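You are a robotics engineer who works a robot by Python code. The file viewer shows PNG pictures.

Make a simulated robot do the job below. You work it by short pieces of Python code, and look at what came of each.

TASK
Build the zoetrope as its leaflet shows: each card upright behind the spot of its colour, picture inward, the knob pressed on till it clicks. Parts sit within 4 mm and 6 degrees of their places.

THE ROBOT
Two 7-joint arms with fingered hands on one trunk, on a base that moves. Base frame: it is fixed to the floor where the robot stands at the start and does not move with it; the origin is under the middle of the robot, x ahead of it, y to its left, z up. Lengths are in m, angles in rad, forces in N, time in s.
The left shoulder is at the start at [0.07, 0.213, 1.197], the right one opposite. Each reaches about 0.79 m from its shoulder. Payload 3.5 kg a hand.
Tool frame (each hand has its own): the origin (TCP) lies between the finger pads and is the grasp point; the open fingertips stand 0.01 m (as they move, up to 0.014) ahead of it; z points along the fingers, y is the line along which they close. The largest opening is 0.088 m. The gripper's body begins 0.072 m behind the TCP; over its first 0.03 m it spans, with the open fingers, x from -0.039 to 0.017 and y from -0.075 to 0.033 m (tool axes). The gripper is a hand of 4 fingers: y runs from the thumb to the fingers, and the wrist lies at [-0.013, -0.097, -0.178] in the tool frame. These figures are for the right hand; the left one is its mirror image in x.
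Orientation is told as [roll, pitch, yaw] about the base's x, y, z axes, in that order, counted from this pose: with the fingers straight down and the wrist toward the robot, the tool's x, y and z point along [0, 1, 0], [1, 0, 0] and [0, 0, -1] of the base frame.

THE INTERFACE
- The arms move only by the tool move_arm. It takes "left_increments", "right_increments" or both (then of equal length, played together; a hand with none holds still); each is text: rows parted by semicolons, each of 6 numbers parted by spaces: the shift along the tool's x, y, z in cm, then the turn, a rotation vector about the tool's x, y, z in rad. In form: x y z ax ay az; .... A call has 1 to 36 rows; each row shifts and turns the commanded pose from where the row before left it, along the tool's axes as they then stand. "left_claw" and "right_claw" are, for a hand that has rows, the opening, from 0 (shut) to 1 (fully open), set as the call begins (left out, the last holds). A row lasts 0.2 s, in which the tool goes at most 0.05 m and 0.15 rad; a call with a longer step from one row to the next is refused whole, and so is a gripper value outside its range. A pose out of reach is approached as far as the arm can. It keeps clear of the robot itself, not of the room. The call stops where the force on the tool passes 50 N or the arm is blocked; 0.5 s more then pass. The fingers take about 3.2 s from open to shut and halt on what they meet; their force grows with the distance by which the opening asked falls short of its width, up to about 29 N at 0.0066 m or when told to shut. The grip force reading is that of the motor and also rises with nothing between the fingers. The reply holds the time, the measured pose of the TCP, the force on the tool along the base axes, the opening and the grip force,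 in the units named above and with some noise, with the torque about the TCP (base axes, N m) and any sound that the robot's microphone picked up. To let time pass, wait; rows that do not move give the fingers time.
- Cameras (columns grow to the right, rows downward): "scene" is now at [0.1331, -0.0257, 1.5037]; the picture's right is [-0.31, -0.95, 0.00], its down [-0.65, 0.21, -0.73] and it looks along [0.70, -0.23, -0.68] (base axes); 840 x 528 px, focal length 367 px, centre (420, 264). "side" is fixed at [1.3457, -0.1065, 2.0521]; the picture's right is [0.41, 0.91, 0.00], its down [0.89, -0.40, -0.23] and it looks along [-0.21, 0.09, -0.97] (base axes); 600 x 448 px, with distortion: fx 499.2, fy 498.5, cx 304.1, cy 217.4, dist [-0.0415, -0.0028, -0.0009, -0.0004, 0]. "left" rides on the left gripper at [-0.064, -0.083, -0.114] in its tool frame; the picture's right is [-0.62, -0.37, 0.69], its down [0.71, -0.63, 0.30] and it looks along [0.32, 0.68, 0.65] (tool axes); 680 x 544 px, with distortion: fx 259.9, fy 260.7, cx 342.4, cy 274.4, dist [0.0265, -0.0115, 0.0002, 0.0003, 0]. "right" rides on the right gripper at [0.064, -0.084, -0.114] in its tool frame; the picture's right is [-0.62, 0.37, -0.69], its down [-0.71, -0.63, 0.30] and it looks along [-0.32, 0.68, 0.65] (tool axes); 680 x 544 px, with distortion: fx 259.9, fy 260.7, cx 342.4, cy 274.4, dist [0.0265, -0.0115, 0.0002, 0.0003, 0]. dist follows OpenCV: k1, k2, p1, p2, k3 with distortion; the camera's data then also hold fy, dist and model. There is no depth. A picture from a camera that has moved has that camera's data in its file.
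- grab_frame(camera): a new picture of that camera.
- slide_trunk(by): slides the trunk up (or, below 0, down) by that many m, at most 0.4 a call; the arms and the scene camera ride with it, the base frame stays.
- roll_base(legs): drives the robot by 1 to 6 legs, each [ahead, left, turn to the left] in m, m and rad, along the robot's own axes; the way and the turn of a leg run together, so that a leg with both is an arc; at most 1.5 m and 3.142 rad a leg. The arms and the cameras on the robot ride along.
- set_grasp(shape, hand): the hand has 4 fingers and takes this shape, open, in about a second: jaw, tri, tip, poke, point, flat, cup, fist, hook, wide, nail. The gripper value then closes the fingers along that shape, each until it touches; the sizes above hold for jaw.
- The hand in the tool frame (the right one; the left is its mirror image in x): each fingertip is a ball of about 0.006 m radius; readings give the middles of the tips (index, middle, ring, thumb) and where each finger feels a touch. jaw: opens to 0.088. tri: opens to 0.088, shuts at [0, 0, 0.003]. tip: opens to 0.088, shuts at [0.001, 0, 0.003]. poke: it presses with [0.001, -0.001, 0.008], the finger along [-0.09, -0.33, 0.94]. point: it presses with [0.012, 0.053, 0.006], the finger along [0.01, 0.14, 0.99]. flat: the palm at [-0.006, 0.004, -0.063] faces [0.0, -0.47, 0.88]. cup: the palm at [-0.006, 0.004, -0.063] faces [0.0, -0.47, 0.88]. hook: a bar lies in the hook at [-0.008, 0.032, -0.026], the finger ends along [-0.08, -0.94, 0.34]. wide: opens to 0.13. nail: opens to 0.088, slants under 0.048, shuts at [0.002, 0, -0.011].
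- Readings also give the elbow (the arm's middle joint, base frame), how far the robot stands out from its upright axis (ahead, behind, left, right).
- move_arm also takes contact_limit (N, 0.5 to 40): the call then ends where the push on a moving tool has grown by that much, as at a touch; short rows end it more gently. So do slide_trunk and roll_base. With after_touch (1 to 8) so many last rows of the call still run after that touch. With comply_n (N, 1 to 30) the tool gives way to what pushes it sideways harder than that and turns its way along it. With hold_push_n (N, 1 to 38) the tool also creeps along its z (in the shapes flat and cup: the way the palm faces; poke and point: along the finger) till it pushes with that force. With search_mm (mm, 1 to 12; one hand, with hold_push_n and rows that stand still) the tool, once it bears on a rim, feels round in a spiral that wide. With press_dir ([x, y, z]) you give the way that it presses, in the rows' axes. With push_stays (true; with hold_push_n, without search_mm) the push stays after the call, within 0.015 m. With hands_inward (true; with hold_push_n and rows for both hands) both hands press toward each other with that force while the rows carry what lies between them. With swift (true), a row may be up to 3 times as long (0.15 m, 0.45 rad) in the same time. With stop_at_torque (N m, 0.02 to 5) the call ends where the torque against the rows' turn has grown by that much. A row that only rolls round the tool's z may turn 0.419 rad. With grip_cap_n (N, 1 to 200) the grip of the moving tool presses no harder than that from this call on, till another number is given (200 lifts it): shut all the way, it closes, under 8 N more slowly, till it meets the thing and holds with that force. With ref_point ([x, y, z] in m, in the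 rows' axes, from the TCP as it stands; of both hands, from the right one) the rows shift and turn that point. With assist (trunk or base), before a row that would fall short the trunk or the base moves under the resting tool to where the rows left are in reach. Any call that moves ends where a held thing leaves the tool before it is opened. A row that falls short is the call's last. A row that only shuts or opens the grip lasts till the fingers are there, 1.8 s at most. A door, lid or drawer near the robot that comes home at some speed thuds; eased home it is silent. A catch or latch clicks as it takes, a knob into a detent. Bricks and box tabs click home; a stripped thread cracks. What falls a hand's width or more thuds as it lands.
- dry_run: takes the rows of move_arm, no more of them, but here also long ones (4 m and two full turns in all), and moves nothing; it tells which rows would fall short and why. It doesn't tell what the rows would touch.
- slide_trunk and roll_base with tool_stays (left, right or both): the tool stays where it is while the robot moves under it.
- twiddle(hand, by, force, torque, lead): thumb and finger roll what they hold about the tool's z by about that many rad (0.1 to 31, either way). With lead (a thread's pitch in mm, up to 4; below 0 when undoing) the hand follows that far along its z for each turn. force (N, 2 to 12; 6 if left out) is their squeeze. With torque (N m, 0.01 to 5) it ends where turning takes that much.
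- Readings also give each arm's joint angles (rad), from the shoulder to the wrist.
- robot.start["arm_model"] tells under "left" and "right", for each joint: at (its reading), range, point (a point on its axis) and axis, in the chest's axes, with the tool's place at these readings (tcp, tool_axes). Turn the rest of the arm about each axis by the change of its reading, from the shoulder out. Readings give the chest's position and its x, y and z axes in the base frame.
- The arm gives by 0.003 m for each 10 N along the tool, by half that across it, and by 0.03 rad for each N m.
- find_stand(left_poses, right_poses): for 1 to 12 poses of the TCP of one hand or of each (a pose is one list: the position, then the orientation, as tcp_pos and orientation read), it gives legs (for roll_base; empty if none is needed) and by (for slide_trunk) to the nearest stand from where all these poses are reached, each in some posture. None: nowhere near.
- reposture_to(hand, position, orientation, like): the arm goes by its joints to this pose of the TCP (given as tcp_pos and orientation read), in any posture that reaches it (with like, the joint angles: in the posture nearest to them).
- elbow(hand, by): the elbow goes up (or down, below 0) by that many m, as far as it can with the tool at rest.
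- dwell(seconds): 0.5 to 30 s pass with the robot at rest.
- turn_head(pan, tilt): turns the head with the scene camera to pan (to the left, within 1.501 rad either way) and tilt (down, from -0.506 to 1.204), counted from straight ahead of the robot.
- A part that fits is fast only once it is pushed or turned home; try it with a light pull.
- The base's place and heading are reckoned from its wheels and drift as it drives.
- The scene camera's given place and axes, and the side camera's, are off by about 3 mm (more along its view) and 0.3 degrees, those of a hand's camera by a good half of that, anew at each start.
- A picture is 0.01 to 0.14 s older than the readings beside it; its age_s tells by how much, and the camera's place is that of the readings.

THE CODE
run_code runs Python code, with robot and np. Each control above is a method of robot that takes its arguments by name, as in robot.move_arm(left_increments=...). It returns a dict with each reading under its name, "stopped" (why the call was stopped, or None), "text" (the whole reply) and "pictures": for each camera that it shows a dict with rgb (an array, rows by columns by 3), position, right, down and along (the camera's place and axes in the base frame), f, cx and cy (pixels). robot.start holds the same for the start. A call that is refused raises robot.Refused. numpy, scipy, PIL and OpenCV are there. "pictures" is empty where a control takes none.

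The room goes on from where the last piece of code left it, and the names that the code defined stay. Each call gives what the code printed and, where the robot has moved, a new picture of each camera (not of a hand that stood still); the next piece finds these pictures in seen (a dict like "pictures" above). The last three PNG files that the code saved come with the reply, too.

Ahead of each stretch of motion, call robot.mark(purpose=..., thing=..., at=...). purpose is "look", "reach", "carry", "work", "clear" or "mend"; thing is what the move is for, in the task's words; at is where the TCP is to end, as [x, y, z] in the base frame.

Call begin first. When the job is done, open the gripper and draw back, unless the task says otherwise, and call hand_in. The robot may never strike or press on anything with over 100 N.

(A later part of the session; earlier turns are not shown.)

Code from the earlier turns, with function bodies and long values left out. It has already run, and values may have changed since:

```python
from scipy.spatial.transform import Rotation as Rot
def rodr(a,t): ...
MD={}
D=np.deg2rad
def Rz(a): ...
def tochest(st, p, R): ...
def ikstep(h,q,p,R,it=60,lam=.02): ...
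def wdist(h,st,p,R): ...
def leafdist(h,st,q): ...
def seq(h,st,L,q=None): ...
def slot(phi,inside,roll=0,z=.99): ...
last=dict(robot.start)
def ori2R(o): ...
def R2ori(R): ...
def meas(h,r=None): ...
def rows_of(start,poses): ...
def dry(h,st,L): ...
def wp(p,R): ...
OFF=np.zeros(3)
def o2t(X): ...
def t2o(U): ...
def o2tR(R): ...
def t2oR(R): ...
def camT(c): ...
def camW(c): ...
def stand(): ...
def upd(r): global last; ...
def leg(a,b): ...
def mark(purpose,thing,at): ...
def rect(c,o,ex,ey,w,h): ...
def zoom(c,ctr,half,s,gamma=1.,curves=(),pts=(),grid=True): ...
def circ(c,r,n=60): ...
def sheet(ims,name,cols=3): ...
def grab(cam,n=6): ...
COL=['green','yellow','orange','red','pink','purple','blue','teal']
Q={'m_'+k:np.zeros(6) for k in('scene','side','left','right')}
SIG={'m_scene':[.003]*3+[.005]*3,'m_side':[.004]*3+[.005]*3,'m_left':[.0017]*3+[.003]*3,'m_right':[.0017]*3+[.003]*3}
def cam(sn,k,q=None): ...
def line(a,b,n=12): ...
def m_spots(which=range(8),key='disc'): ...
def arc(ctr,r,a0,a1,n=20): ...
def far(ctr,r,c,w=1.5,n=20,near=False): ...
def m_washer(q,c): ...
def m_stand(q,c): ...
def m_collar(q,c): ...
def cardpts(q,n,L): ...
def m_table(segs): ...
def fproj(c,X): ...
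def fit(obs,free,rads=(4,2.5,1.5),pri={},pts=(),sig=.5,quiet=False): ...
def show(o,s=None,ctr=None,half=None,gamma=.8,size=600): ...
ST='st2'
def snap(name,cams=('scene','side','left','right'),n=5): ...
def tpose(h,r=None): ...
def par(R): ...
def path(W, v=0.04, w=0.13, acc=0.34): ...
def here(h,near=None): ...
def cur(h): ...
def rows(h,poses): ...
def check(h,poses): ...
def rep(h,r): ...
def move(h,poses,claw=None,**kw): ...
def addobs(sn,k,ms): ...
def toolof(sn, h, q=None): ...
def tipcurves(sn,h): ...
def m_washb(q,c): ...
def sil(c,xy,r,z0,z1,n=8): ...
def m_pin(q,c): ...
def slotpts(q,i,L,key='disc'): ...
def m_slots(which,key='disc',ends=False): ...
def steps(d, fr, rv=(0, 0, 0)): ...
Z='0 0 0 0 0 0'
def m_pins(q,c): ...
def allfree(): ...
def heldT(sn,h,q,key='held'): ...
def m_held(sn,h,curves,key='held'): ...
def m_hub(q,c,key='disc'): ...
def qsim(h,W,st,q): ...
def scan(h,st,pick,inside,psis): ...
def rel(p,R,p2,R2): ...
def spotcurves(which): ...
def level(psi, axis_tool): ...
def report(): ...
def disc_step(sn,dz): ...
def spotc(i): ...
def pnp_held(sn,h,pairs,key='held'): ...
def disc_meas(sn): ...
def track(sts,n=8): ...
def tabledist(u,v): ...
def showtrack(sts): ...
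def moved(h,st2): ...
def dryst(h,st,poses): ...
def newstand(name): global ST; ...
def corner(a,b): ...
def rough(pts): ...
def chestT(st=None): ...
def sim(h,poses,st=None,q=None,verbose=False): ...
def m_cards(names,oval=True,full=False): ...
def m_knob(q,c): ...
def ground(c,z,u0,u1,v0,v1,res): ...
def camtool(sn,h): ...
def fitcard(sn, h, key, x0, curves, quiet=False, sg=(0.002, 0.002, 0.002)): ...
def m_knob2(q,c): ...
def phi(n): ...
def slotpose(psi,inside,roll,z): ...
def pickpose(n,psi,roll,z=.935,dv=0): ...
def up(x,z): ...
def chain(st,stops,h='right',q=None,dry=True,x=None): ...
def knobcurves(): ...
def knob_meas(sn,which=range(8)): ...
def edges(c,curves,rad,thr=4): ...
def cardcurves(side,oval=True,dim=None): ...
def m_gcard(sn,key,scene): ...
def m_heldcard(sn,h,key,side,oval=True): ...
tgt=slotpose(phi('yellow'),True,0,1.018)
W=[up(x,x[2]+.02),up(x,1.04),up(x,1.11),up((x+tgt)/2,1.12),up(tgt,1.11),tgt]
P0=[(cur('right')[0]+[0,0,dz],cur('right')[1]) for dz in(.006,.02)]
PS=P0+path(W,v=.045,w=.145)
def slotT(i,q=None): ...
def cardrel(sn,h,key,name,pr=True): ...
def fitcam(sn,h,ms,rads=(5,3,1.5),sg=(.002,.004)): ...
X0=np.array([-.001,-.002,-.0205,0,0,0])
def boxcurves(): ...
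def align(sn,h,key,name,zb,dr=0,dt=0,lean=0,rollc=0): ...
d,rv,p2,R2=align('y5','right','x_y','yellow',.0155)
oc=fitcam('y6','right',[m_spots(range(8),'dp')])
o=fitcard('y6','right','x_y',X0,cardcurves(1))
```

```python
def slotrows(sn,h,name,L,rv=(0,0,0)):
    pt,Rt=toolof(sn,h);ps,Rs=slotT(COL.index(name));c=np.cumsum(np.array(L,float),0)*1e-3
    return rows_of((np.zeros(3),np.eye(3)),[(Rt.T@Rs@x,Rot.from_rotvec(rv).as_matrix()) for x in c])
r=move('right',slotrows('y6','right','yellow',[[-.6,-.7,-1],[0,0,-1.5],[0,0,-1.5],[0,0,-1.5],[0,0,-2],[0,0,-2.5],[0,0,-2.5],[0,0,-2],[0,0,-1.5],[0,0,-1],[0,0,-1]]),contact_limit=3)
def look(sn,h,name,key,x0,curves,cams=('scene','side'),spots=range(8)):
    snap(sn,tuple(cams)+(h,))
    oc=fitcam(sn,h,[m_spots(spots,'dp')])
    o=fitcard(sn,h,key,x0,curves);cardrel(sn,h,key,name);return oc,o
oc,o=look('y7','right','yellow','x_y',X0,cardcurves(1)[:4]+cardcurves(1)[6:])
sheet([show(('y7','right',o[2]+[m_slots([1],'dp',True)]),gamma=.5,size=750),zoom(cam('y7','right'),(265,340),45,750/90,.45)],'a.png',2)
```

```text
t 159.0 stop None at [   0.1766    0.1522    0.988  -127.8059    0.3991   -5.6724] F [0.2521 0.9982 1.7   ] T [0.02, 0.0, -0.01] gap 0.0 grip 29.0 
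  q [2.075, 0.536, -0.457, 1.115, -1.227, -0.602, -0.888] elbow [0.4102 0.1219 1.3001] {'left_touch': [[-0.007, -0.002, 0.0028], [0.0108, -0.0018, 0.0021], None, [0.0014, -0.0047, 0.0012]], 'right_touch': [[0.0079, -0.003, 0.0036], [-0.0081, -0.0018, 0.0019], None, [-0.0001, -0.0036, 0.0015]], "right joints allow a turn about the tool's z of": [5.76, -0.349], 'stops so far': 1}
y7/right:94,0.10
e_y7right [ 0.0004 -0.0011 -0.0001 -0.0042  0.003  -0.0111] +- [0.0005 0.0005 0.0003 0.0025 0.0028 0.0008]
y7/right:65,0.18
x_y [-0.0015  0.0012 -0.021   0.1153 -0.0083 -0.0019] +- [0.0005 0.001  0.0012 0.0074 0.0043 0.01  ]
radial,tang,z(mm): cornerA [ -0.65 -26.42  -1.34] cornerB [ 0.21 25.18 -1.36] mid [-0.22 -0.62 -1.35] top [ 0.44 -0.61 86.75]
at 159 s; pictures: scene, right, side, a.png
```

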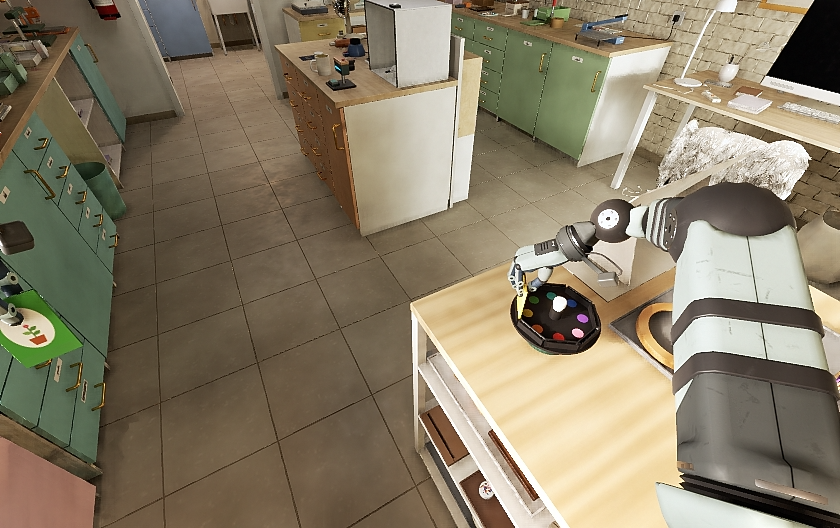

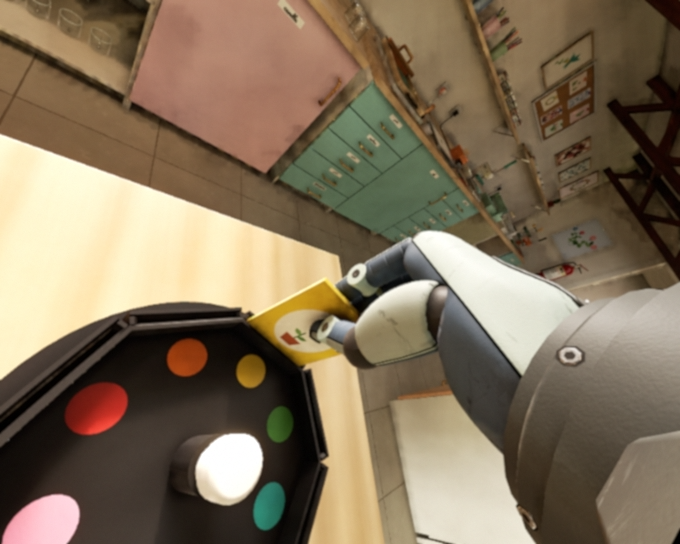

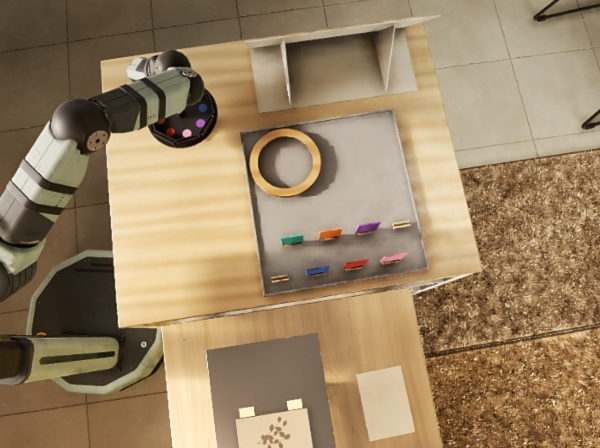

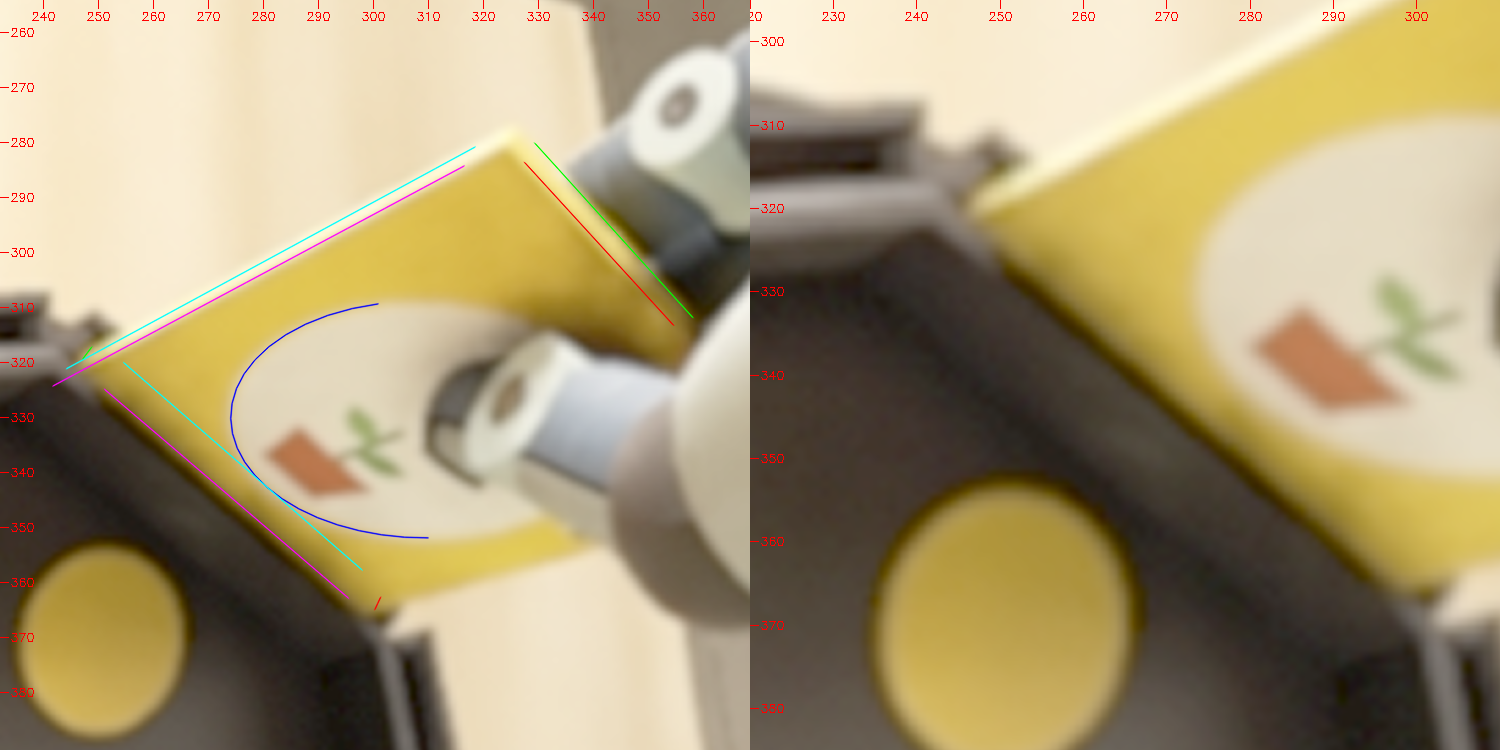

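```python
mark('work','yellow card',here('right')[:3]-[0,0,.001])
r=move('right',slotrows('y7','right','yellow',[[0,0,-.8],[0,0,-.7],[0,0,0],[0,0,0]]),contact_limit=3)
print(r['text'][:600]);print(r.get('right_mean force'))
oc,o=look('y8','right','yellow','x_y',X0,cardcurves(1)[:4]+cardcurves(1)[6:])
```

```text
t 160.3 stop stopped in row 4 (right hand): the force on the tool changed by as much as was asked; the commanded pose now lies on the row's line, as far along as the tool got at [   0.1767    0.1535    0.9882 -127.9205    0.3991   -5.6724] F [ 0.9725 -0.1555  0.6   ] T [0.02, 0.04, 0.0] gap 0.0 grip 28.6 
  q [2.072, 0.539, -0.452, 1.108, -1.227, -0.606, -0.885] elbow [0.4092 0.12   1.2996] {'left_mean force': [0.2, -0.02, -0.81], 'left_touch': [[-0.0071, -0.0017, 0.0029], [0.0108, -0.0024, 0.0024], None, [0.0008, -0.0055, 0.0023]], 'right_mean force': [0.06, 0.32, 3.93], 'right_touch': [[0.0082, -0.0021, 0.0024], [-0.007, -0.0011, 0.0023], None, [0.0002, -0.0043, 0.0022]], "right joints allow a turn about the tool's z of": [5.76, -0.349], 'stops so far': 1, 'stopped in row 4 (right hand)': "the force on the tool changed by as much as was asked; the commanded pose now lies on the row's line, as far along as the tool got"}
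time_s: 160.3
left_tcp_pos: [0.4371, -0.8108, 1.2064]
left_orientation: [0.026, 0.002, 3.051]
left_force: [0.4, 0.9, -0.4]
left_mean force: [0.2, -0.02, -0.81]
left_torque: [0.02, -0.04, 0.02]
left_finger_gap: 0.0
left_grasp_force: 12.1
left_shape: tri
left_fingertips: [[-0.007, 0.0011, 0.0027], [0.0112, 0.0024, 0.0031], [0.0207, -0.0044, -0.0551], [0.0012, -0.0098, 0.0022]]
left_touch: [[-0.0071, -0.0017, 0.0029], [0.0108, -0.0024, 0.0024], -, [0.0008, -0.0055, 0.0023]]
left_joint angles: [2.967, 0.443, 0.332, 1.873, 0.845, -0.361, -0.182]
left_elbow: [0.7443, -0.9924, 1.4637]
right_tcp_pos: 
[0.06, 0.32, 3.93]
y8/right:94,0.17
e_y8right [ 0.0006 -0.0009  0.0006 -0.0072  0.0058 -0.0031] +- [0.0005 0.0005 0.0004 0.0027 0.003  0.0008]
y8/right:62,0.13
x_y [-0.0033  0.0016 -0.0199  0.1115  0.0227  0.0127] +- [0.0005 0.0009 0.0011 0.0073 0.0051 0.0097]
radial,tang,z(mm): cornerA [ -0.1  -25.78  -3.52] cornerB [ 1.11 25.78 -1.96] mid [ 0.5   0.   -2.74] top [ 0.73 -2.67 85.32]
at 160 s; pictures: scene, side
```

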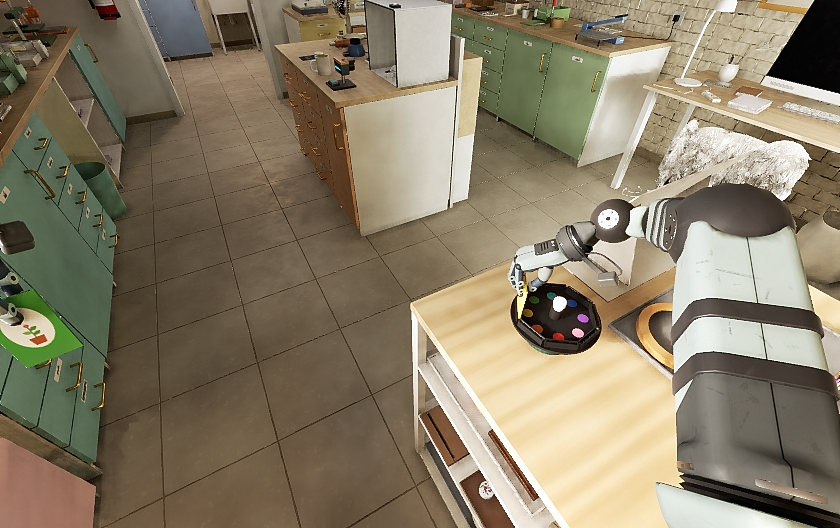

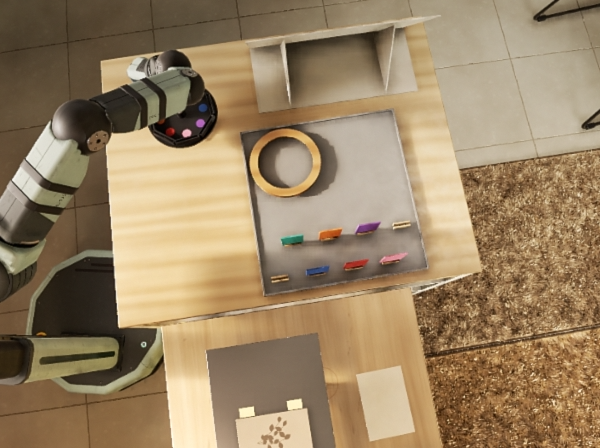

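```python
def clean():
    for k in [k for k in last if k.startswith('stopped in') or k in('heard','cut short')]: last.pop(k)
def rep(h,r):
    print('t',r['time_s'],'stop',r['stopped'],'at',here(h),'F',o2tR(np.eye(3))@r[h+'_force'],'mean',None if h+'_mean force' not in r else o2tR(np.eye(3))@r[h+'_mean force'],'gap',r[h+'_finger_gap'],'grip',r[h+'_grasp_force'],'\n  q',r[h+'_joint angles'],'touch',r.get(h+'_touch'),'heard',r.get('heard'))
clean()
x=here('right',233)
for roll in(-15,-22,-28):
    print('roll',roll)
    pk=pickpose('orange',180,roll,z=.931,dv=-.005);pl=slotpose(phi('orange')-180,False,roll,.988);pl[5]=-6
    chain(stand(),[('pick',pk),('place',pl)],x=x)
print(MD['right']['rng'])
```

```text
roll -15
pick rows 17 err 0.0220 margin 0.04 wd 0.583 leaflet [0.408 0.186 0.166 0.166 0.178] q [ 2.93  1.67 -0.87  0.22 -0.53 -1.16 -1.46] elbow [0.655 0.205 1.147]
place rows 16 err 0.2745 margin 0.05 wd 0.556 leaflet [0.353 0.153 0.142 0.104 0.104] q [ 1.63  0.61 -0.22  0.09 -1.09 -1.35  0.61] elbow [0.405 0.135 1.189]
   dry: right hand would fall short: row 3, 5, 6, 7, 8 (row 3: the arm would meet the robot's body; short by 0.018 m and 0.035 rad; another posture of the arm reaches the last pose; with assist the robot looks for a place from which the rows are in reach)
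roll -22
pick rows 17 err 0.0063 margin 0.04 wd 0.563 leaflet [0.409 0.186 0.166 0.166 0.178] q [ 2.8   1.69 -1.08  0.19 -0.98 -0.85 -1.09] elbow [0.669 0.201 1.142]
place rows 16 err 0.4524 margin 0.04 wd 0.535 leaflet [0.473 0.455 0.413 0.247 0.247] q [-0.58  1.99  2.21  0.07 -1.41 -1.1   0.64] elbow [0.593 0.204 1.276]
   dry: right hand would fall short: row 4, 7 (row 4: joint 1 at its end (1 is at the shoulder); short by 0.058 m and 0.035 rad; another posture of the arm reaches the last pose; with assist the robot looks for a place from which the rows are in reach)
roll -28
pick rows 17 err 0.0002 margin 0.04 wd 0.548 leaflet [0.409 0.186 0.166 0.166 0.178] q [ 2.91  1.45 -1.55  0.64 -1.03 -0.36 -1.17] elbow [0.661 0.209 1.209]
place rows 16 err 0.0002 margin 0.05 wd 0.441 leaflet [0.525 0.424 0.355 0.212 0.212] q [ 2.15 -0.34 -0.29  1.63  0.55 -0.68  0.8 ] elbow [ 0.343 -0.124  1.332]
   dry: right hand would fall short: row 7 (row 7: the arm would meet the robot's body; short by 0.106 m and 0.297 rad; another posture of the arm reaches the last pose; with assist the robot looks for a place from which the rows are in reach)
[[-1.1519  2.9671]
 [-0.4014  2.5656]
 [-2.5656  2.5656]
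 [ 0.0349  2.5133]
 [-1.4661  1.4661]
 [-2.0071  2.0071]
 [-3.002   3.002 ]]
at 160 s; pictures: scene, side
```

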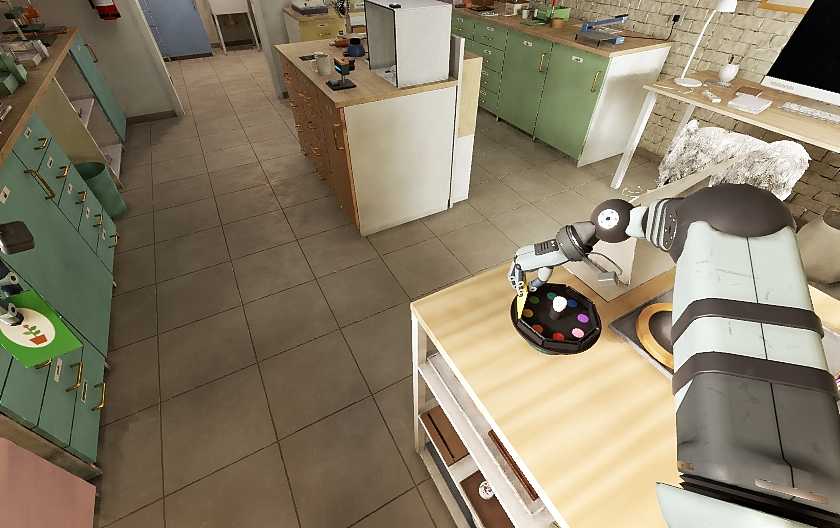

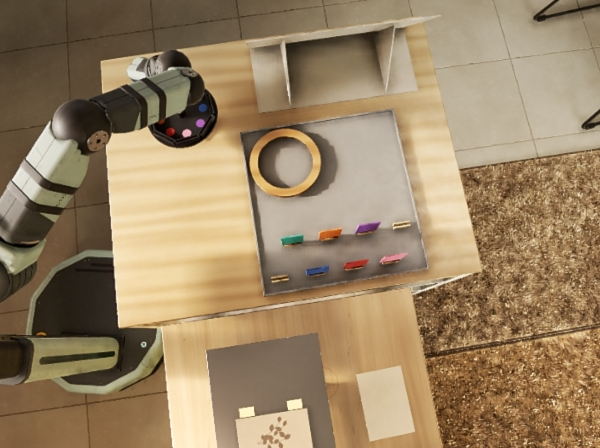

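```python
import io,contextlib,time
def simq(h,poses,st,q):
    cp,cR=chestT(st);we=0;qs=[]
    for p,R in poses:
        q,e=ikstep(h,q,cR.T@(p-cp),cR.T@R);we=max(we,e);qs.append(q.copy())
    return q,we,np.array(qs)
def trip(x,y,zc=1.12): return path([x,up(x,max(x[2]+.001,zc)),up(y,zc),y],v=.048,w=.145,acc=.5)
def vmin(u): return -np.sqrt(.297**2-max(0,u-.709)**2)
t0=time.time();res=[]
q0=np.array(last['right_joint angles'])
for u in(.63,.68,.73,.78,.83):
  for hd in(169,180,190,200):
    for z in(1.202,):
      for roll in(-18,-24):
        st=(u,vmin(u),hd,z);x=moved('right',st);x[2]=1.1
        pk=pickpose('orange',180,roll,z=.931,dv=-.005);pl=slotpose(phi('orange')-180,False,roll,.988);pl[5]=-6
        q,e1,_=simq('right',trip(x,pk),st,q0.copy());q2,e2,qs=simq('right',trip(pk,pl),st,q.copy())
        print(st[0],round(st[1],3),hd,z,roll,'e %.3f %.3f'%(e1,e2),np.round(q,2),np.round(q2,2))
print(time.time()-t0)
```

```text
0.63 -0.297 169 1.202 -18 e 0.011 0.473 [ 2.81  1.7  -0.96  0.18 -0.89 -1.   -1.15] [-0.47  1.79  2.07  0.08 -1.38 -1.04  0.52]
0.63 -0.297 169 1.202 -24 e 0.000 0.000 [ 2.93  1.53 -1.6   0.44 -1.12 -0.45 -1.  ] [ 2.2  -0.34 -0.26  1.7   0.51 -0.62  0.88]
0.63 -0.297 180 1.202 -18 e 0.047 0.046 [ 2.91  1.4  -2.12  0.8  -1.22  0.01 -0.9 ] [ 2.23 -0.28 -0.52  1.97  0.25 -0.41  1.07]
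0.63 -0.297 180 1.202 -24 e 0.033 0.044 [ 2.9   1.45 -2.21  0.75 -1.24  0.15 -0.91] [ 1.42 -0.34 -1.86  1.53 -1.27 -0.4   1.61]
0.63 -0.297 190 1.202 -18 e 0.141 0.214 [ 2.35  1.6  -2.23  0.82 -1.37  0.67 -0.7 ] [ 0.44 -0.02 -2.51  2.   -1.32  0.56  1.99]
0.63 -0.297 190 1.202 -24 e 0.121 0.181 [ 2.05  1.84 -2.36  0.3  -1.13  1.07 -0.18] [-0.56  0.68 -2.39  2.36 -1.42  1.92  2.55]
0.63 -0.297 200 1.202 -18 e 0.189 0.228 [ 2.35  1.66 -2.33  1.14 -1.38  0.82 -0.8 ] [ 0.2   0.79 -2.51  1.39 -1.12  1.77  2.57]
0.63 -0.297 200 1.202 -24 e 0.172 0.223 [ 1.89  2.17 -2.51  0.1  -0.35  1.28  0.61] [ 0.31  0.83 -2.45  1.19 -1.41  1.77  2.18]
0.68 -0.297 169 1.202 -18 e 0.000 0.000 [ 2.75  1.48 -1.01  0.58 -0.75 -0.75 -1.24] [ 2.14 -0.34 -0.31  1.54  0.45 -0.66  0.94]
0.68 -0.297 169 1.202 -24 e 0.000 0.000 [ 2.67  1.38 -1.16  0.75 -0.87 -0.46 -1.22] [ 2.07 -0.34 -0.32  1.43  0.53 -0.77  0.82]
0.68 -0.297 180 1.202 -18 e 0.025 0.188 [ 2.61  1.63 -2.52  0.17 -1.26  0.61 -0.24] [ 0.31 -0.26 -2.24  2.26 -0.22  1.26  2.8 ]
0.68 -0.297 180 1.202 -24 e 0.011 0.199 [ 2.48  1.66 -2.52  0.08 -1.16  0.75 -0.15] [ 0.31 -0.03 -2.3   2.19 -0.23  1.53  2.84]
0.68 -0.297 190 1.202 -18 e 0.102 0.100 [ 2.9   1.35 -2.23  1.17 -1.35  0.3  -1.11] [ 1.37 -0.35 -1.86  1.81 -1.11 -0.24  1.57]
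0.68 -0.297 190 1.202 -24 e 0.090 0.189 [ 2.01  1.85 -2.48  0.08 -0.82  1.12  0.24] [-0.3   0.56 -2.37  2.27 -1.06  1.85  2.71]
0.68 -0.297 200 1.202 -18 e 0.175 0.265 [ 1.62  2.24  0.67  0.36  0.   -1.08 -2.06] [0.43 2.05 2.34 2.11 1.3  0.35 0.33]
0.68 -0.297 200 1.202 -24 e 0.161 0.195 [ 1.94  2.06 -2.51  0.15 -0.55  1.24  0.46] [-0.01  0.74 -2.52  1.69 -1.3   1.76  2.3 ]
0.73 -0.296 169 1.202 -18 e 0.000 0.000 [ 2.33  1.4  -0.57  0.64 -0.65 -0.7  -1.25] [ 1.99 -0.35 -0.44  1.25  0.39 -0.84  0.94]
0.73 -0.296 169 1.202 -24 e 0.000 0.000 [ 2.37  1.3  -0.85  0.79 -0.8  -0.41 -1.19] [ 1.91 -0.34 -0.45  1.11  0.51 -0.96  0.77]
0.73 -0.296 180 1.202 -18 e 0.018 0.017 [ 2.93  1.54 -1.97  0.39 -1.19 -0.17 -0.65] [ 1.36 -0.35 -2.02  1.27 -1.34 -0.31  1.96]
0.73 -0.296 180 1.202 -24 e 0.005 0.004 [ 2.93  1.56 -2.06  0.35 -1.19 -0.05 -0.66] [ 1.41 -0.31 -1.94  1.14 -1.35 -0.45  1.96]
0.73 -0.296 190 1.202 -18 e 0.055 0.051 [ 2.91  1.41 -2.22  0.84 -1.16  0.13 -0.78] [ 1.6  -0.3  -1.54  1.6  -0.84 -0.46  1.58]
0.73 -0.296 190 1.202 -24 e 0.048 0.041 [ 2.9   1.42 -2.2   0.85 -1.11  0.19 -0.84] [ 1.74 -0.27 -1.28  1.55 -0.57 -0.65  1.4 ]
0.73 -0.296 200 1.202 -18 e 0.160 0.153 [ 2.43  1.56 -2.24  1.   -1.24  0.65 -0.64] [-0.41  0.75 -2.44  2.06 -1.4   1.78  2.7 ]
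0.73 -0.296 200 1.202 -24 e 0.132 0.162 [ 1.94  2.01 -2.52  0.08 -0.5   1.17  0.58] [-0.62  0.96 -2.39  2.02 -1.42  1.96  2.73]
0.78 -0.288 169 1.202 -18 e 0.000 0.000 [ 2.05  1.3  -0.4   0.64 -0.71 -0.59 -1.1 ] [ 1.8  -0.32 -0.6   0.87  0.3  -1.07  0.97]
0.78 -0.288 169 1.202 -24 e 0.000 0.000 [ 2.16  1.19 -0.71  0.81 -0.8  -0.32 -1.08] [ 1.7  -0.29 -0.69  0.67  0.32 -1.25  0.89]
0.78 -0.288 180 1.202 -18 e 0.004 0.089 [ 2.84  1.66 -1.21  0.2  -0.92 -0.78 -0.91] [ 1.6   0.22 -1.07  0.08 -1.43 -1.31  2.48]
0.78 -0.288 180 1.202 -24 e 0.000 0.000 [ 2.9   1.4  -1.5   0.72 -0.88 -0.36 -1.07] [ 1.86 -0.19 -0.67  1.08  0.25 -1.02  0.96]
0.78 -0.288 190 1.202 -18 e 0.032 0.032 [ 2.91  1.48 -2.22  0.63 -1.17  0.11 -0.61] [ 1.7  -0.21 -1.35  1.35 -0.71 -0.67  1.61]
0.78 -0.288 190 1.202 -24 e 0.012 0.199 [ 2.3   1.7  -2.52  0.08 -0.98  0.85  0.14] [ 0.35  0.24 -2.33  1.9  -0.35  1.54  2.96]
0.78 -0.288 200 1.202 -18 e 0.118 0.149 [ 2.45  1.6  -2.31  0.79 -1.25  0.66 -0.47] [-0.    0.8  -2.5   1.76 -1.09  1.95  2.84]
0.78 -0.288 200 1.202 -24 e 0.108 0.075 [ 2.89  1.38 -2.3   1.14 -1.16  0.39 -0.93] [ 1.78 -0.01 -1.21  1.45 -0.43 -0.72  1.34]
0.83 -0.271 169 1.202 -18 e 0.000 0.008 [ 1.97  1.15 -0.49  0.69 -0.79 -0.44 -0.92] [ 1.55 -0.15 -0.8   0.2   0.   -1.43  1.24]
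0.83 -0.271 169 1.202 -24 e 0.000 0.021 [ 2.07  1.05 -0.7   0.89 -0.79 -0.2  -0.98] [ 1.6  -0.21 -0.82  0.36  0.   -1.38  1.18]
0.83 -0.271 180 1.202 -18 e 0.000 0.000 [ 2.63  1.38 -1.08  0.71 -0.76 -0.51 -1.04] [ 1.77 -0.14 -0.68  0.81  0.24 -1.12  1.03]
0.83 -0.271 180 1.202 -24 e 0.000 0.000 [ 2.59  1.28 -1.17  0.9  -0.78 -0.28 -1.1 ] [ 1.65 -0.08 -0.74  0.56  0.3  -1.32  0.91]
0.83 -0.271 190 1.202 -18 e 0.010 0.189 [ 2.57  1.64 -2.5   0.08 -1.14  0.57  0.03] [ 0.49  0.22 -2.49  1.67 -0.55  1.3   2.91]
0.83 -0.271 190 1.202 -24 e 0.000 0.000 [ 2.92  1.54 -2.22  0.43 -1.17  0.11 -0.52] [ 1.76 -0.03 -1.01  0.96 -0.33 -1.08  1.39]
0.83 -0.271 200 1.202 -18 e 0.051 0.051 [ 2.9   1.42 -2.3   0.9  -1.12  0.24 -0.66] [ 1.68  0.03 -1.39  1.22 -0.77 -0.71  1.68]
0.83 -0.271 200 1.202 -24 e 0.039 0.204 [ 2.93  1.43 -2.32  0.9  -1.07  0.28 -0.7 ] [-1.03  1.43 -2.38  1.95 -1.81  1.97  2.79]
7.258100748062134
at 160 s; pictures: none, as the robot has not moved
```

```python
def drys(h,st,poses):
    s0=stand();Zr=Rz(D(s0[2]-st[2]));ps=[(Zr@(p-[st[0],st[1],st[3]])+[s0[0],s0[1],s0[3]],Zr@R) for p,R in poses]
    return robot.dry_run(**{h+'_increments':rows(h,ps)})['text'].split('\n')[0][:170]
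def thin(ps,n):
    return [ps[int(round(i))] for i in np.linspace(-1,len(ps)-1,min(n,len(ps))+1)[1:]]
for u,hd in((.72,169),(.76,169),(.76,174),(.80,172),(.80,177),(.83,180)):
  for roll in(-15,-20):
    st=(u,vmin(u),hd,1.202);x=moved('right',st)
    pk=pickpose('orange',180,roll,z=.931,dv=-.005);pl=slotpose(phi('orange')-180,False,roll,.988);pl[5]=-6
    a,b=trip(x,pk),trip(pk,pl);q,e1,_=simq('right',a,st,q0.copy());q2,e2,qs=simq('right',b,st,q.copy())
    print(np.round(st,3),roll,'e %.3f %.3f'%(e1,e2),np.round(q,2),np.round(q2,2),'\n    ',drys('right',st,thin(a,18)+thin(b,18)))
```

```text
[  0.72   -0.297 169.      1.202] -15 e 0.000 0.000 [ 2.41  1.46 -0.46  0.6  -0.46 -0.85 -1.41] [ 2.05 -0.35 -0.4   1.36  0.37 -0.74  0.99] 
     every row is in reach
[  0.72   -0.297 169.      1.202] -20 e 0.000 0.000 [ 2.41  1.39 -0.74  0.68 -0.74 -0.61 -1.21] [ 2.   -0.35 -0.43  1.27  0.42 -0.84  0.9 ] 
     every row is in reach
[  0.76   -0.293 169.      1.202] -15 e 0.000 0.000 [ 2.1   1.39 -0.19  0.6  -0.48 -0.8  -1.32] [ 1.92 -0.34 -0.5   1.11  0.32 -0.9   1.  ] 
     every row is in reach
[  0.76   -0.293 169.      1.202] -20 e 0.000 0.000 [ 2.17  1.31 -0.56  0.69 -0.74 -0.54 -1.13] [ 1.85 -0.34 -0.55  0.99  0.36 -1.02  0.92] 
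     every row is in reach
[  0.76   -0.293 174.      1.202] -15 e 0.000 0.000 [ 2.64  1.49 -0.74  0.57 -0.52 -0.83 -1.32] [ 1.95 -0.33 -0.65  1.25  0.1  -0.83  1.16] 
     every row is in reach
[  0.76   -0.293 174.      1.202] -20 e 0.000 0.000 [ 2.58  1.41 -0.96  0.67 -0.75 -0.58 -1.16] [ 1.9  -0.32 -0.67  1.16  0.14 -0.94  1.08] 
     every row is in reach
[  0.8    -0.283 172.      1.202] -15 e 0.000 0.000 [ 2.13  1.36 -0.34  0.62 -0.58 -0.71 -1.18] [ 1.81 -0.29 -0.66  0.89  0.16 -1.04  1.12] 
     every row is in reach
[  0.8    -0.283 172.      1.202] -20 e 0.000 0.000 [ 2.2   1.27 -0.66  0.73 -0.76 -0.46 -1.07] [ 1.73 -0.25 -0.67  0.72  0.27 -1.18  0.97] 
     every row is in reach
[  0.8    -0.283 177.      1.202] -15 e 0.000 0.000 [ 2.61  1.46 -0.82  0.59 -0.61 -0.75 -1.19] [ 1.86 -0.25 -0.7   1.06  0.08 -0.95  1.18] 
     every row is in reach
[  0.8    -0.283 177.      1.202] -20 e 0.000 0.000 [ 2.57  1.37 -1.01  0.72 -0.76 -0.5  -1.1 ] [ 1.81 -0.21 -0.67  0.93  0.23 -1.07  1.02] 
     every row is in reach
[  0.83   -0.271 180.      1.202] -15 e 0.000 0.000 [ 2.67  1.44 -1.    0.61 -0.7  -0.66 -1.07] [ 1.81 -0.16 -0.68  0.9   0.17 -1.04  1.12] 
     every row is in reach
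[  0.83   -0.271 180.      1.202] -20 e 0.000 0.000 [ 2.62  1.35 -1.12  0.78 -0.77 -0.43 -1.06] [ 1.73 -0.12 -0.69  0.73  0.28 -1.18  0.98] 
     every row is in reach
at 160 s; pictures: scene, side
```

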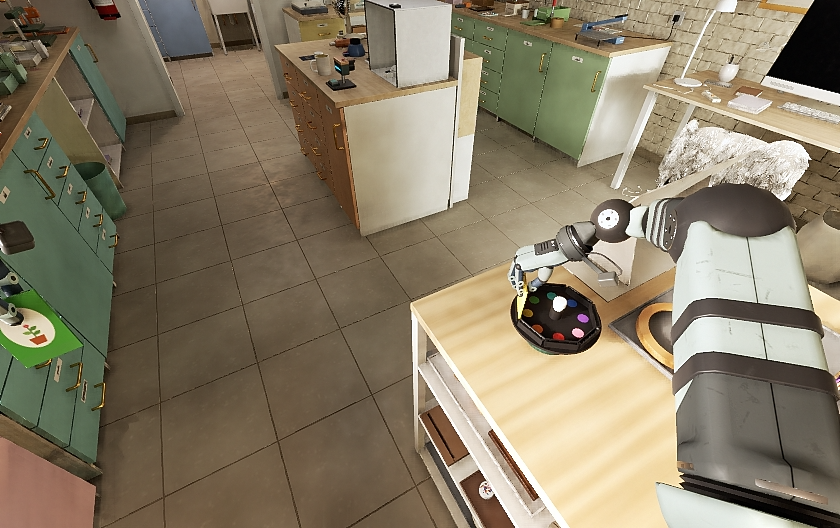

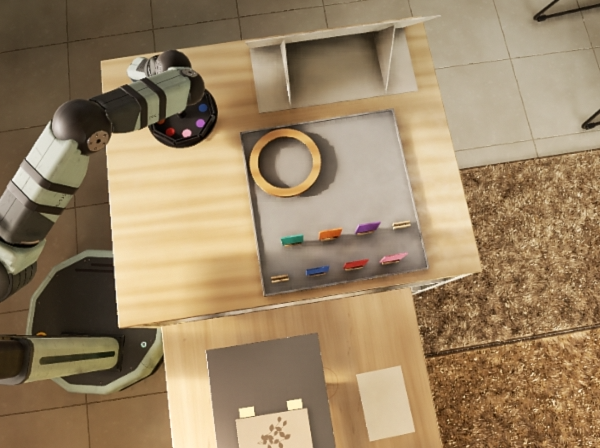

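```python
def backto(x,st2):
    # where the hand has to be now so that it is at x once the base stands at st2
    st=stand();y=np.array(x,float).copy();y[:3]=Rz(D(st[2]-st2[2]))@(y[:3]-[st2[0],st2[1],st2[3]])+[st[0],st[1],st[3]];y[3]+=st[2]-st2[2];return y
S8=(.79,-.292,175,stand()[3]);print(stand());showtrack([stand(),S8])
x=here('right',233);hv=backto(pickpose('orange',180,-17,z=.99,dv=-.004),S8);print(hv)
P1=[cur('right')]*3+path([x,up(x,1.05),up(x,1.11),up(hv,1.10),hv],v=.045,w=.14)
check('right',P1)
for p,R in P1: print(np.round(p,3),np.round(par(R)))
```

```text
(np.float64(0.6311103614839108), np.float64(-0.30398304018757716), np.float64(168.94659153056816), 1.2016)
0.66 -0.30 170 gap 0.033 [ 0.12 -0.52  1.21] [0.2  0.14 0.99]
0.69 -0.30 171 gap 0.031 [ 0.15 -0.53  1.21] [0.22 0.14 0.99]
0.73 -0.30 173 gap 0.029 [ 0.19 -0.53  1.21] [0.24 0.13 0.99]
0.76 -0.30 174 gap 0.030 [ 0.23 -0.54  1.21] [0.27 0.12 0.99]
0.79 -0.29 175 gap 0.033 [ 0.27 -0.55  1.21] [0.29 0.11 0.99]
[  0.4985   0.5293   0.99   175.0466 -17.       0.    ]
rows 20 err 0.0002 margin 0.16 wd 0.563 leaflet [0.398 0.178 0.16  0.159 0.159] q [ 2.68  1.35 -1.02  0.56 -0.81 -0.73 -0.97] elbow [0.629 0.214 1.23 ]
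every row is in reach
[0.177 0.153 0.988] [-128.    0.   -6.]
[0.177 0.153 0.988] [-128.    0.   -6.]
[0.177 0.153 0.988] [-128.    0.   -6.]
[0.177 0.153 1.003] [-128.    0.   -6.]
[0.177 0.153 1.032] [-128.    0.   -6.]
[0.177 0.153 1.075] [-128.    0.   -6.]
[0.197 0.177 1.097] [-132.   -1.   -5.]
[0.225 0.21  1.102] [-136.   -2.   -5.]
[0.253 0.242 1.105] [-141.   -4.   -4.]
[0.281 0.275 1.106] [-146.   -5.   -4.]
[0.309 0.308 1.106] [-151.   -7.   -3.]
[0.337 0.34  1.105] [-156.   -8.   -3.]
[0.365 0.373 1.103] [-161.  -10.   -2.]
[0.392 0.405 1.099] [-166.  -11.   -2.]
[0.42  0.437 1.092] [-171.  -13.   -1.]
[0.447 0.469 1.081] [-176.  -14.   -1.]
[0.472 0.498 1.062] [180. -16.  -0.]
[0.491 0.521 1.032] [176. -17.  -0.]
[0.498 0.528 1.005] [175. -17.  -0.]
[0.498 0.529 0.99 ] [175. -17.   0.]
at 160 s; pictures: scene, side
```

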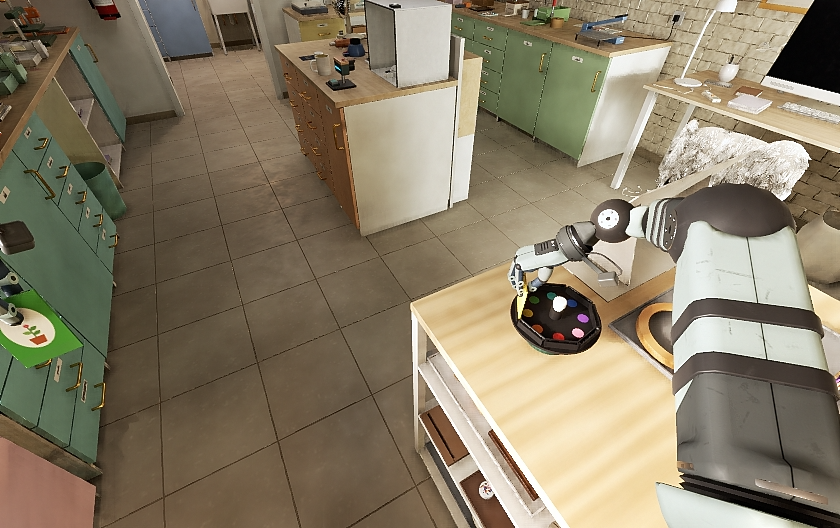

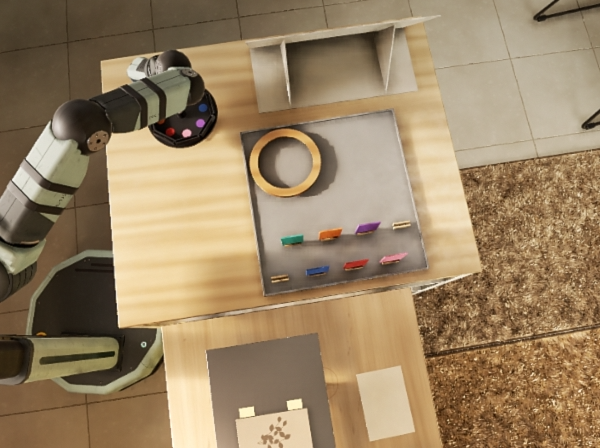

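```python
def release(h,thing,zup=.05,claw=.35):
    p,R=cur(h);mark('clear',thing,p+[0,0,zup])
    return move(h,'; '.join([Z]*3)+'; '+steps(R.T@[0,0,zup],[1,2.5,3,2]),claw=claw)
release('right','yellow card')
snap('y9',('scene','side','right'))
x=here('right',233)
P1=path([x,up(x,1.10),up(hv,1.10),hv],v=.045,w=.14);check('right',P1)
mark('reach','orange card',hv[:3]);r=move('right',P1)
snap('y10',('scene','side','right'))
sheet([zoom(cam('y9','right'),(230,360),120,3,.7),zoom(cam('y10','scene'),(550,305),60,6,.7),zoom(cam('y10','side'),(180,112),50,7.2,.7)],'a.png',3)
```

```text
t 163.4 stop None at [   0.1759    0.1537    1.0377 -127.8059    0.3991   -5.6724] F [-0.8441 -0.3277 -1.1   ] mean None gap 0.0312 grip 0.1 
  q [2.21, 0.553, -0.431, 1.141, -1.192, -0.721, -0.848] touch None heard None
rows 15 err 0.0002 margin 0.13 wd 0.563 leaflet [0.428 0.206 0.183 0.159 0.159] q [ 2.71  1.35 -1.03  0.58 -0.78 -0.73 -1.  ] elbow [0.629 0.213 1.233]
every row is in reach
t 167.4 stop None at [  0.4961   0.5307   0.9881 175.1745 -16.845   -0.0599] F [0.0966 0.0257 1.    ] mean None gap 0.0311 grip 0.1 
  q [2.665, 1.361, -1.002, 0.55, -0.812, -0.737, -0.976] touch None heard None
at 167 s; pictures: scene, right, side
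```

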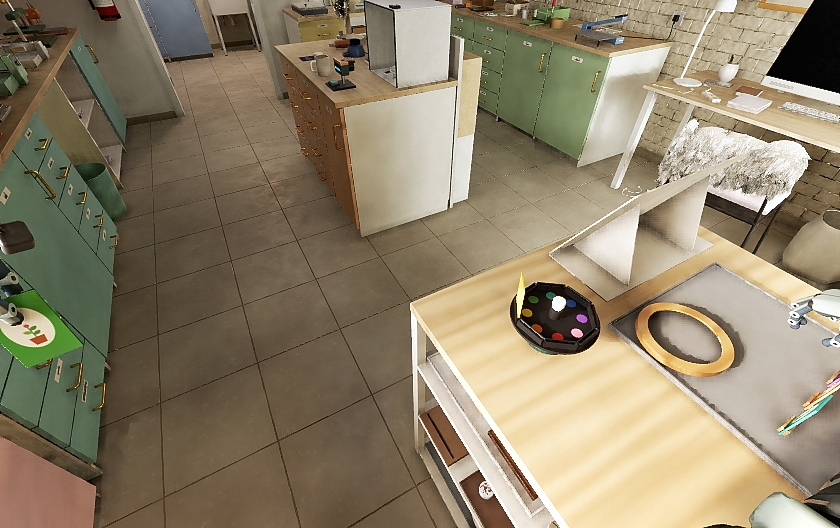

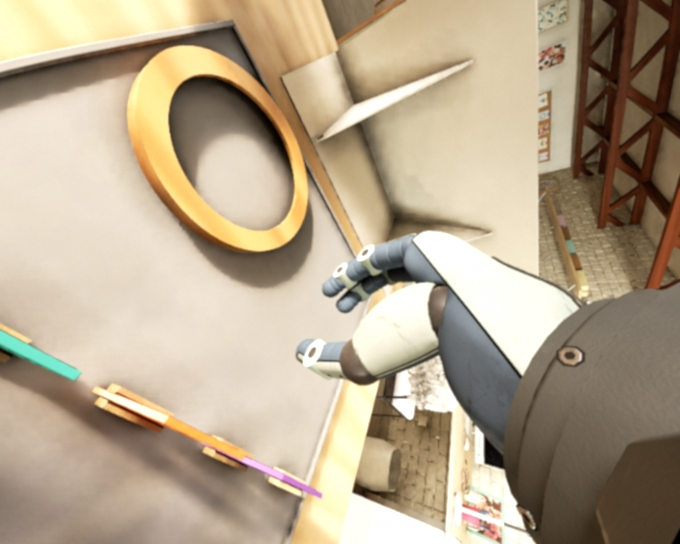

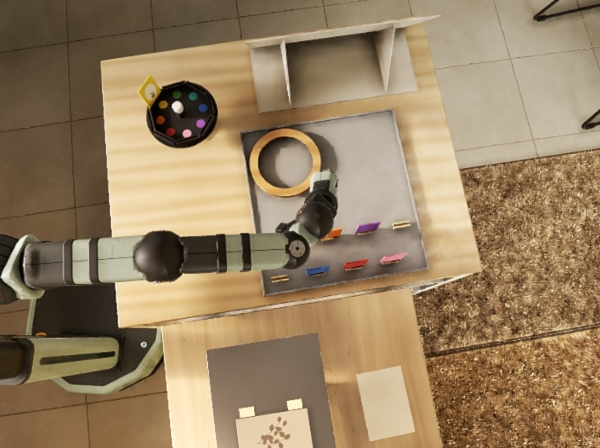

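```python
showtrack([stand(),S8])
mark('reach','orange card',pickpose('orange',180,-17,z=.99,dv=-.004)[:3])
r=upd(robot.roll_base(legs=[leg(stand(),S8)]));rep('right',r);print(stand())
newstand('st8');snap('o0')
```

```text
0.66 -0.30 170 gap 0.033 [ 0.12 -0.52  1.21] [0.51 0.53 0.99]
0.69 -0.30 171 gap 0.031 [ 0.16 -0.53  1.21] [0.52 0.53 0.99]
0.73 -0.30 173 gap 0.029 [ 0.19 -0.53  1.21] [0.54 0.53 0.99]
0.76 -0.30 174 gap 0.030 [ 0.23 -0.54  1.21] [0.55 0.52 0.99]
0.79 -0.29 175 gap 0.033 [ 0.27 -0.55  1.21] [0.57 0.52 0.99]
t 169.4 stop None at [   0.566     0.5229    0.987  -178.7696  -16.9022   -0.1198] F [ 0.5981 -1.0827 -0.4   ] mean None gap 0.0311 grip 0.1 
  q [2.663, 1.36, -1.005, 0.555, -0.813, -0.731, -0.974] touch None heard None
(np.float64(0.7911385243090543), np.float64(-0.28981839748790666), np.float64(175.13453571798104), 1.2017)
at 169 s; pictures: scene, right, left, side
```

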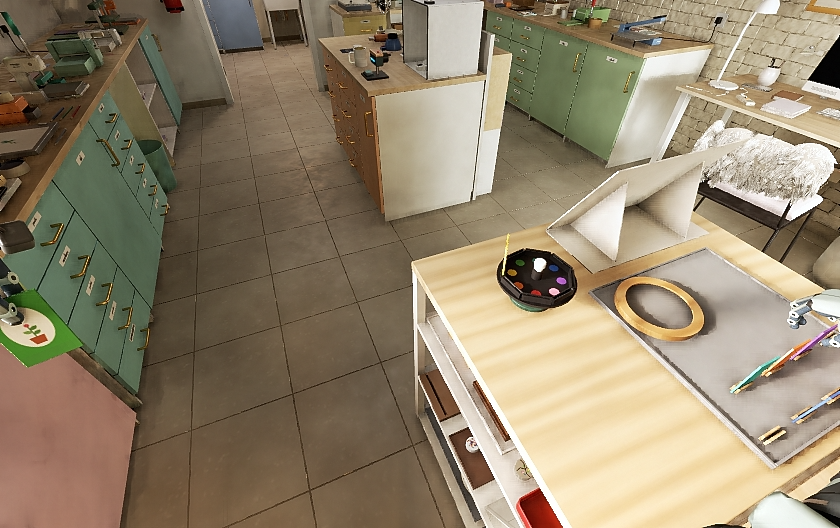

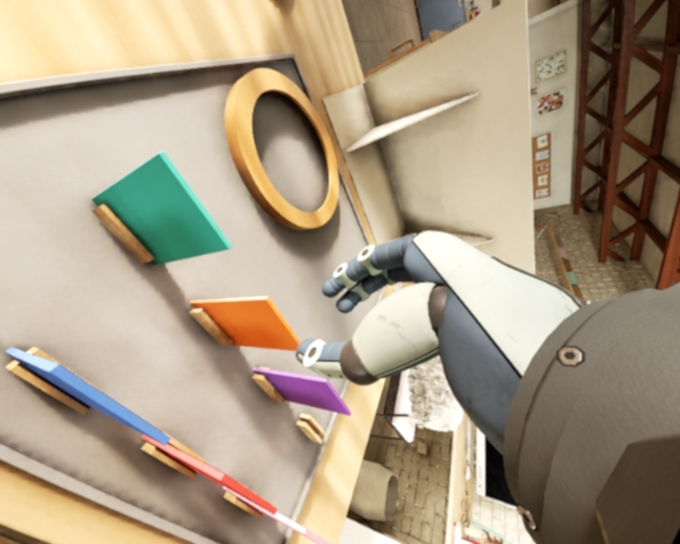

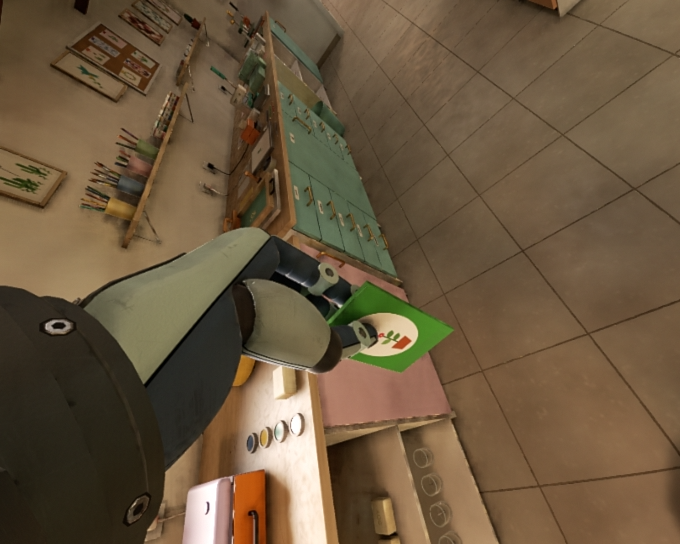

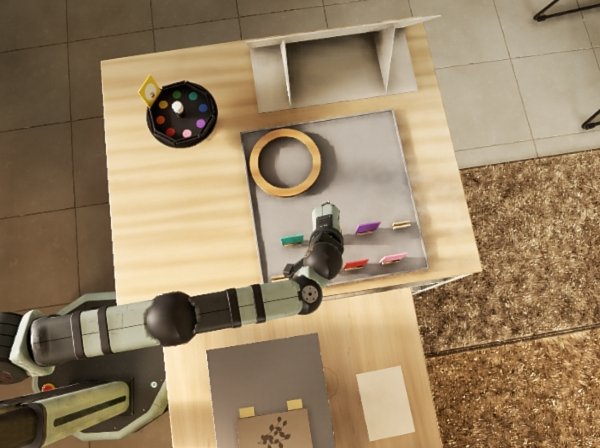

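```python
def discang(sn,which=range(8),k='side'):
    d0=Q['dp'].copy();Q['x_d']=d0.copy();o=(sn,k,[m_spots(which,'x_d')]);fit([o],['x_d'],rads=(3,2,1.5),pri={'x_d':(d0,np.array([.002,.002,.0002,1]))},quiet=True)
    print('disc',Q['x_d'],'was',d0[3]);Q['dp'][3]=Q['x_d'][3];return o
od=discang('o0')
o1=addobs('o0','scene',[m_table([('r',.02,.6),('f',.02,.35)]),m_spots(range(8),'dp')])
o2=addobs('o0','right',[m_cards(['teal','orange','purple'],oval=False)])
fit([o1,o2],[ST,'e_o0scene','e_o0right'],rads=(6,4,2.5,1.5))
OFF[:]=Q[ST];print(stand(),here('right'),toolof('o0','right')[0])
sheet([show(o1,size=750),show(o2,size=750)],'a.png',2)
```

```text
disc [ 0.2217  0.2139  0.9227 -2.9965] was -3.0059713084351105
o0/scene:149,0.11 o0/right:54,0.13
st8 [-0.004  -0.0137 -0.015 ] +- [0.0009 0.001  0.0013]
e_o0scene [-0.0004  0.0002  0.0001  0.0004 -0.0001  0.0004] +- [0.0008 0.0008 0.0007 0.0009 0.0009 0.001 ]
e_o0right [ 0.0004 -0.0002  0.0035  0.0009 -0.      0.0001] +- [0.0008 0.0008 0.0003 0.0011 0.0012 0.0011]
(np.float64(0.7941637121115941), np.float64(-0.29086347890003394), np.float64(175.15451831529623), 1.2017) [   0.5687    0.5218    0.987  -178.7497  -16.9022   -0.1198] [0.5682 0.5221 0.9908]
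at 169 s; pictures: a.png
```

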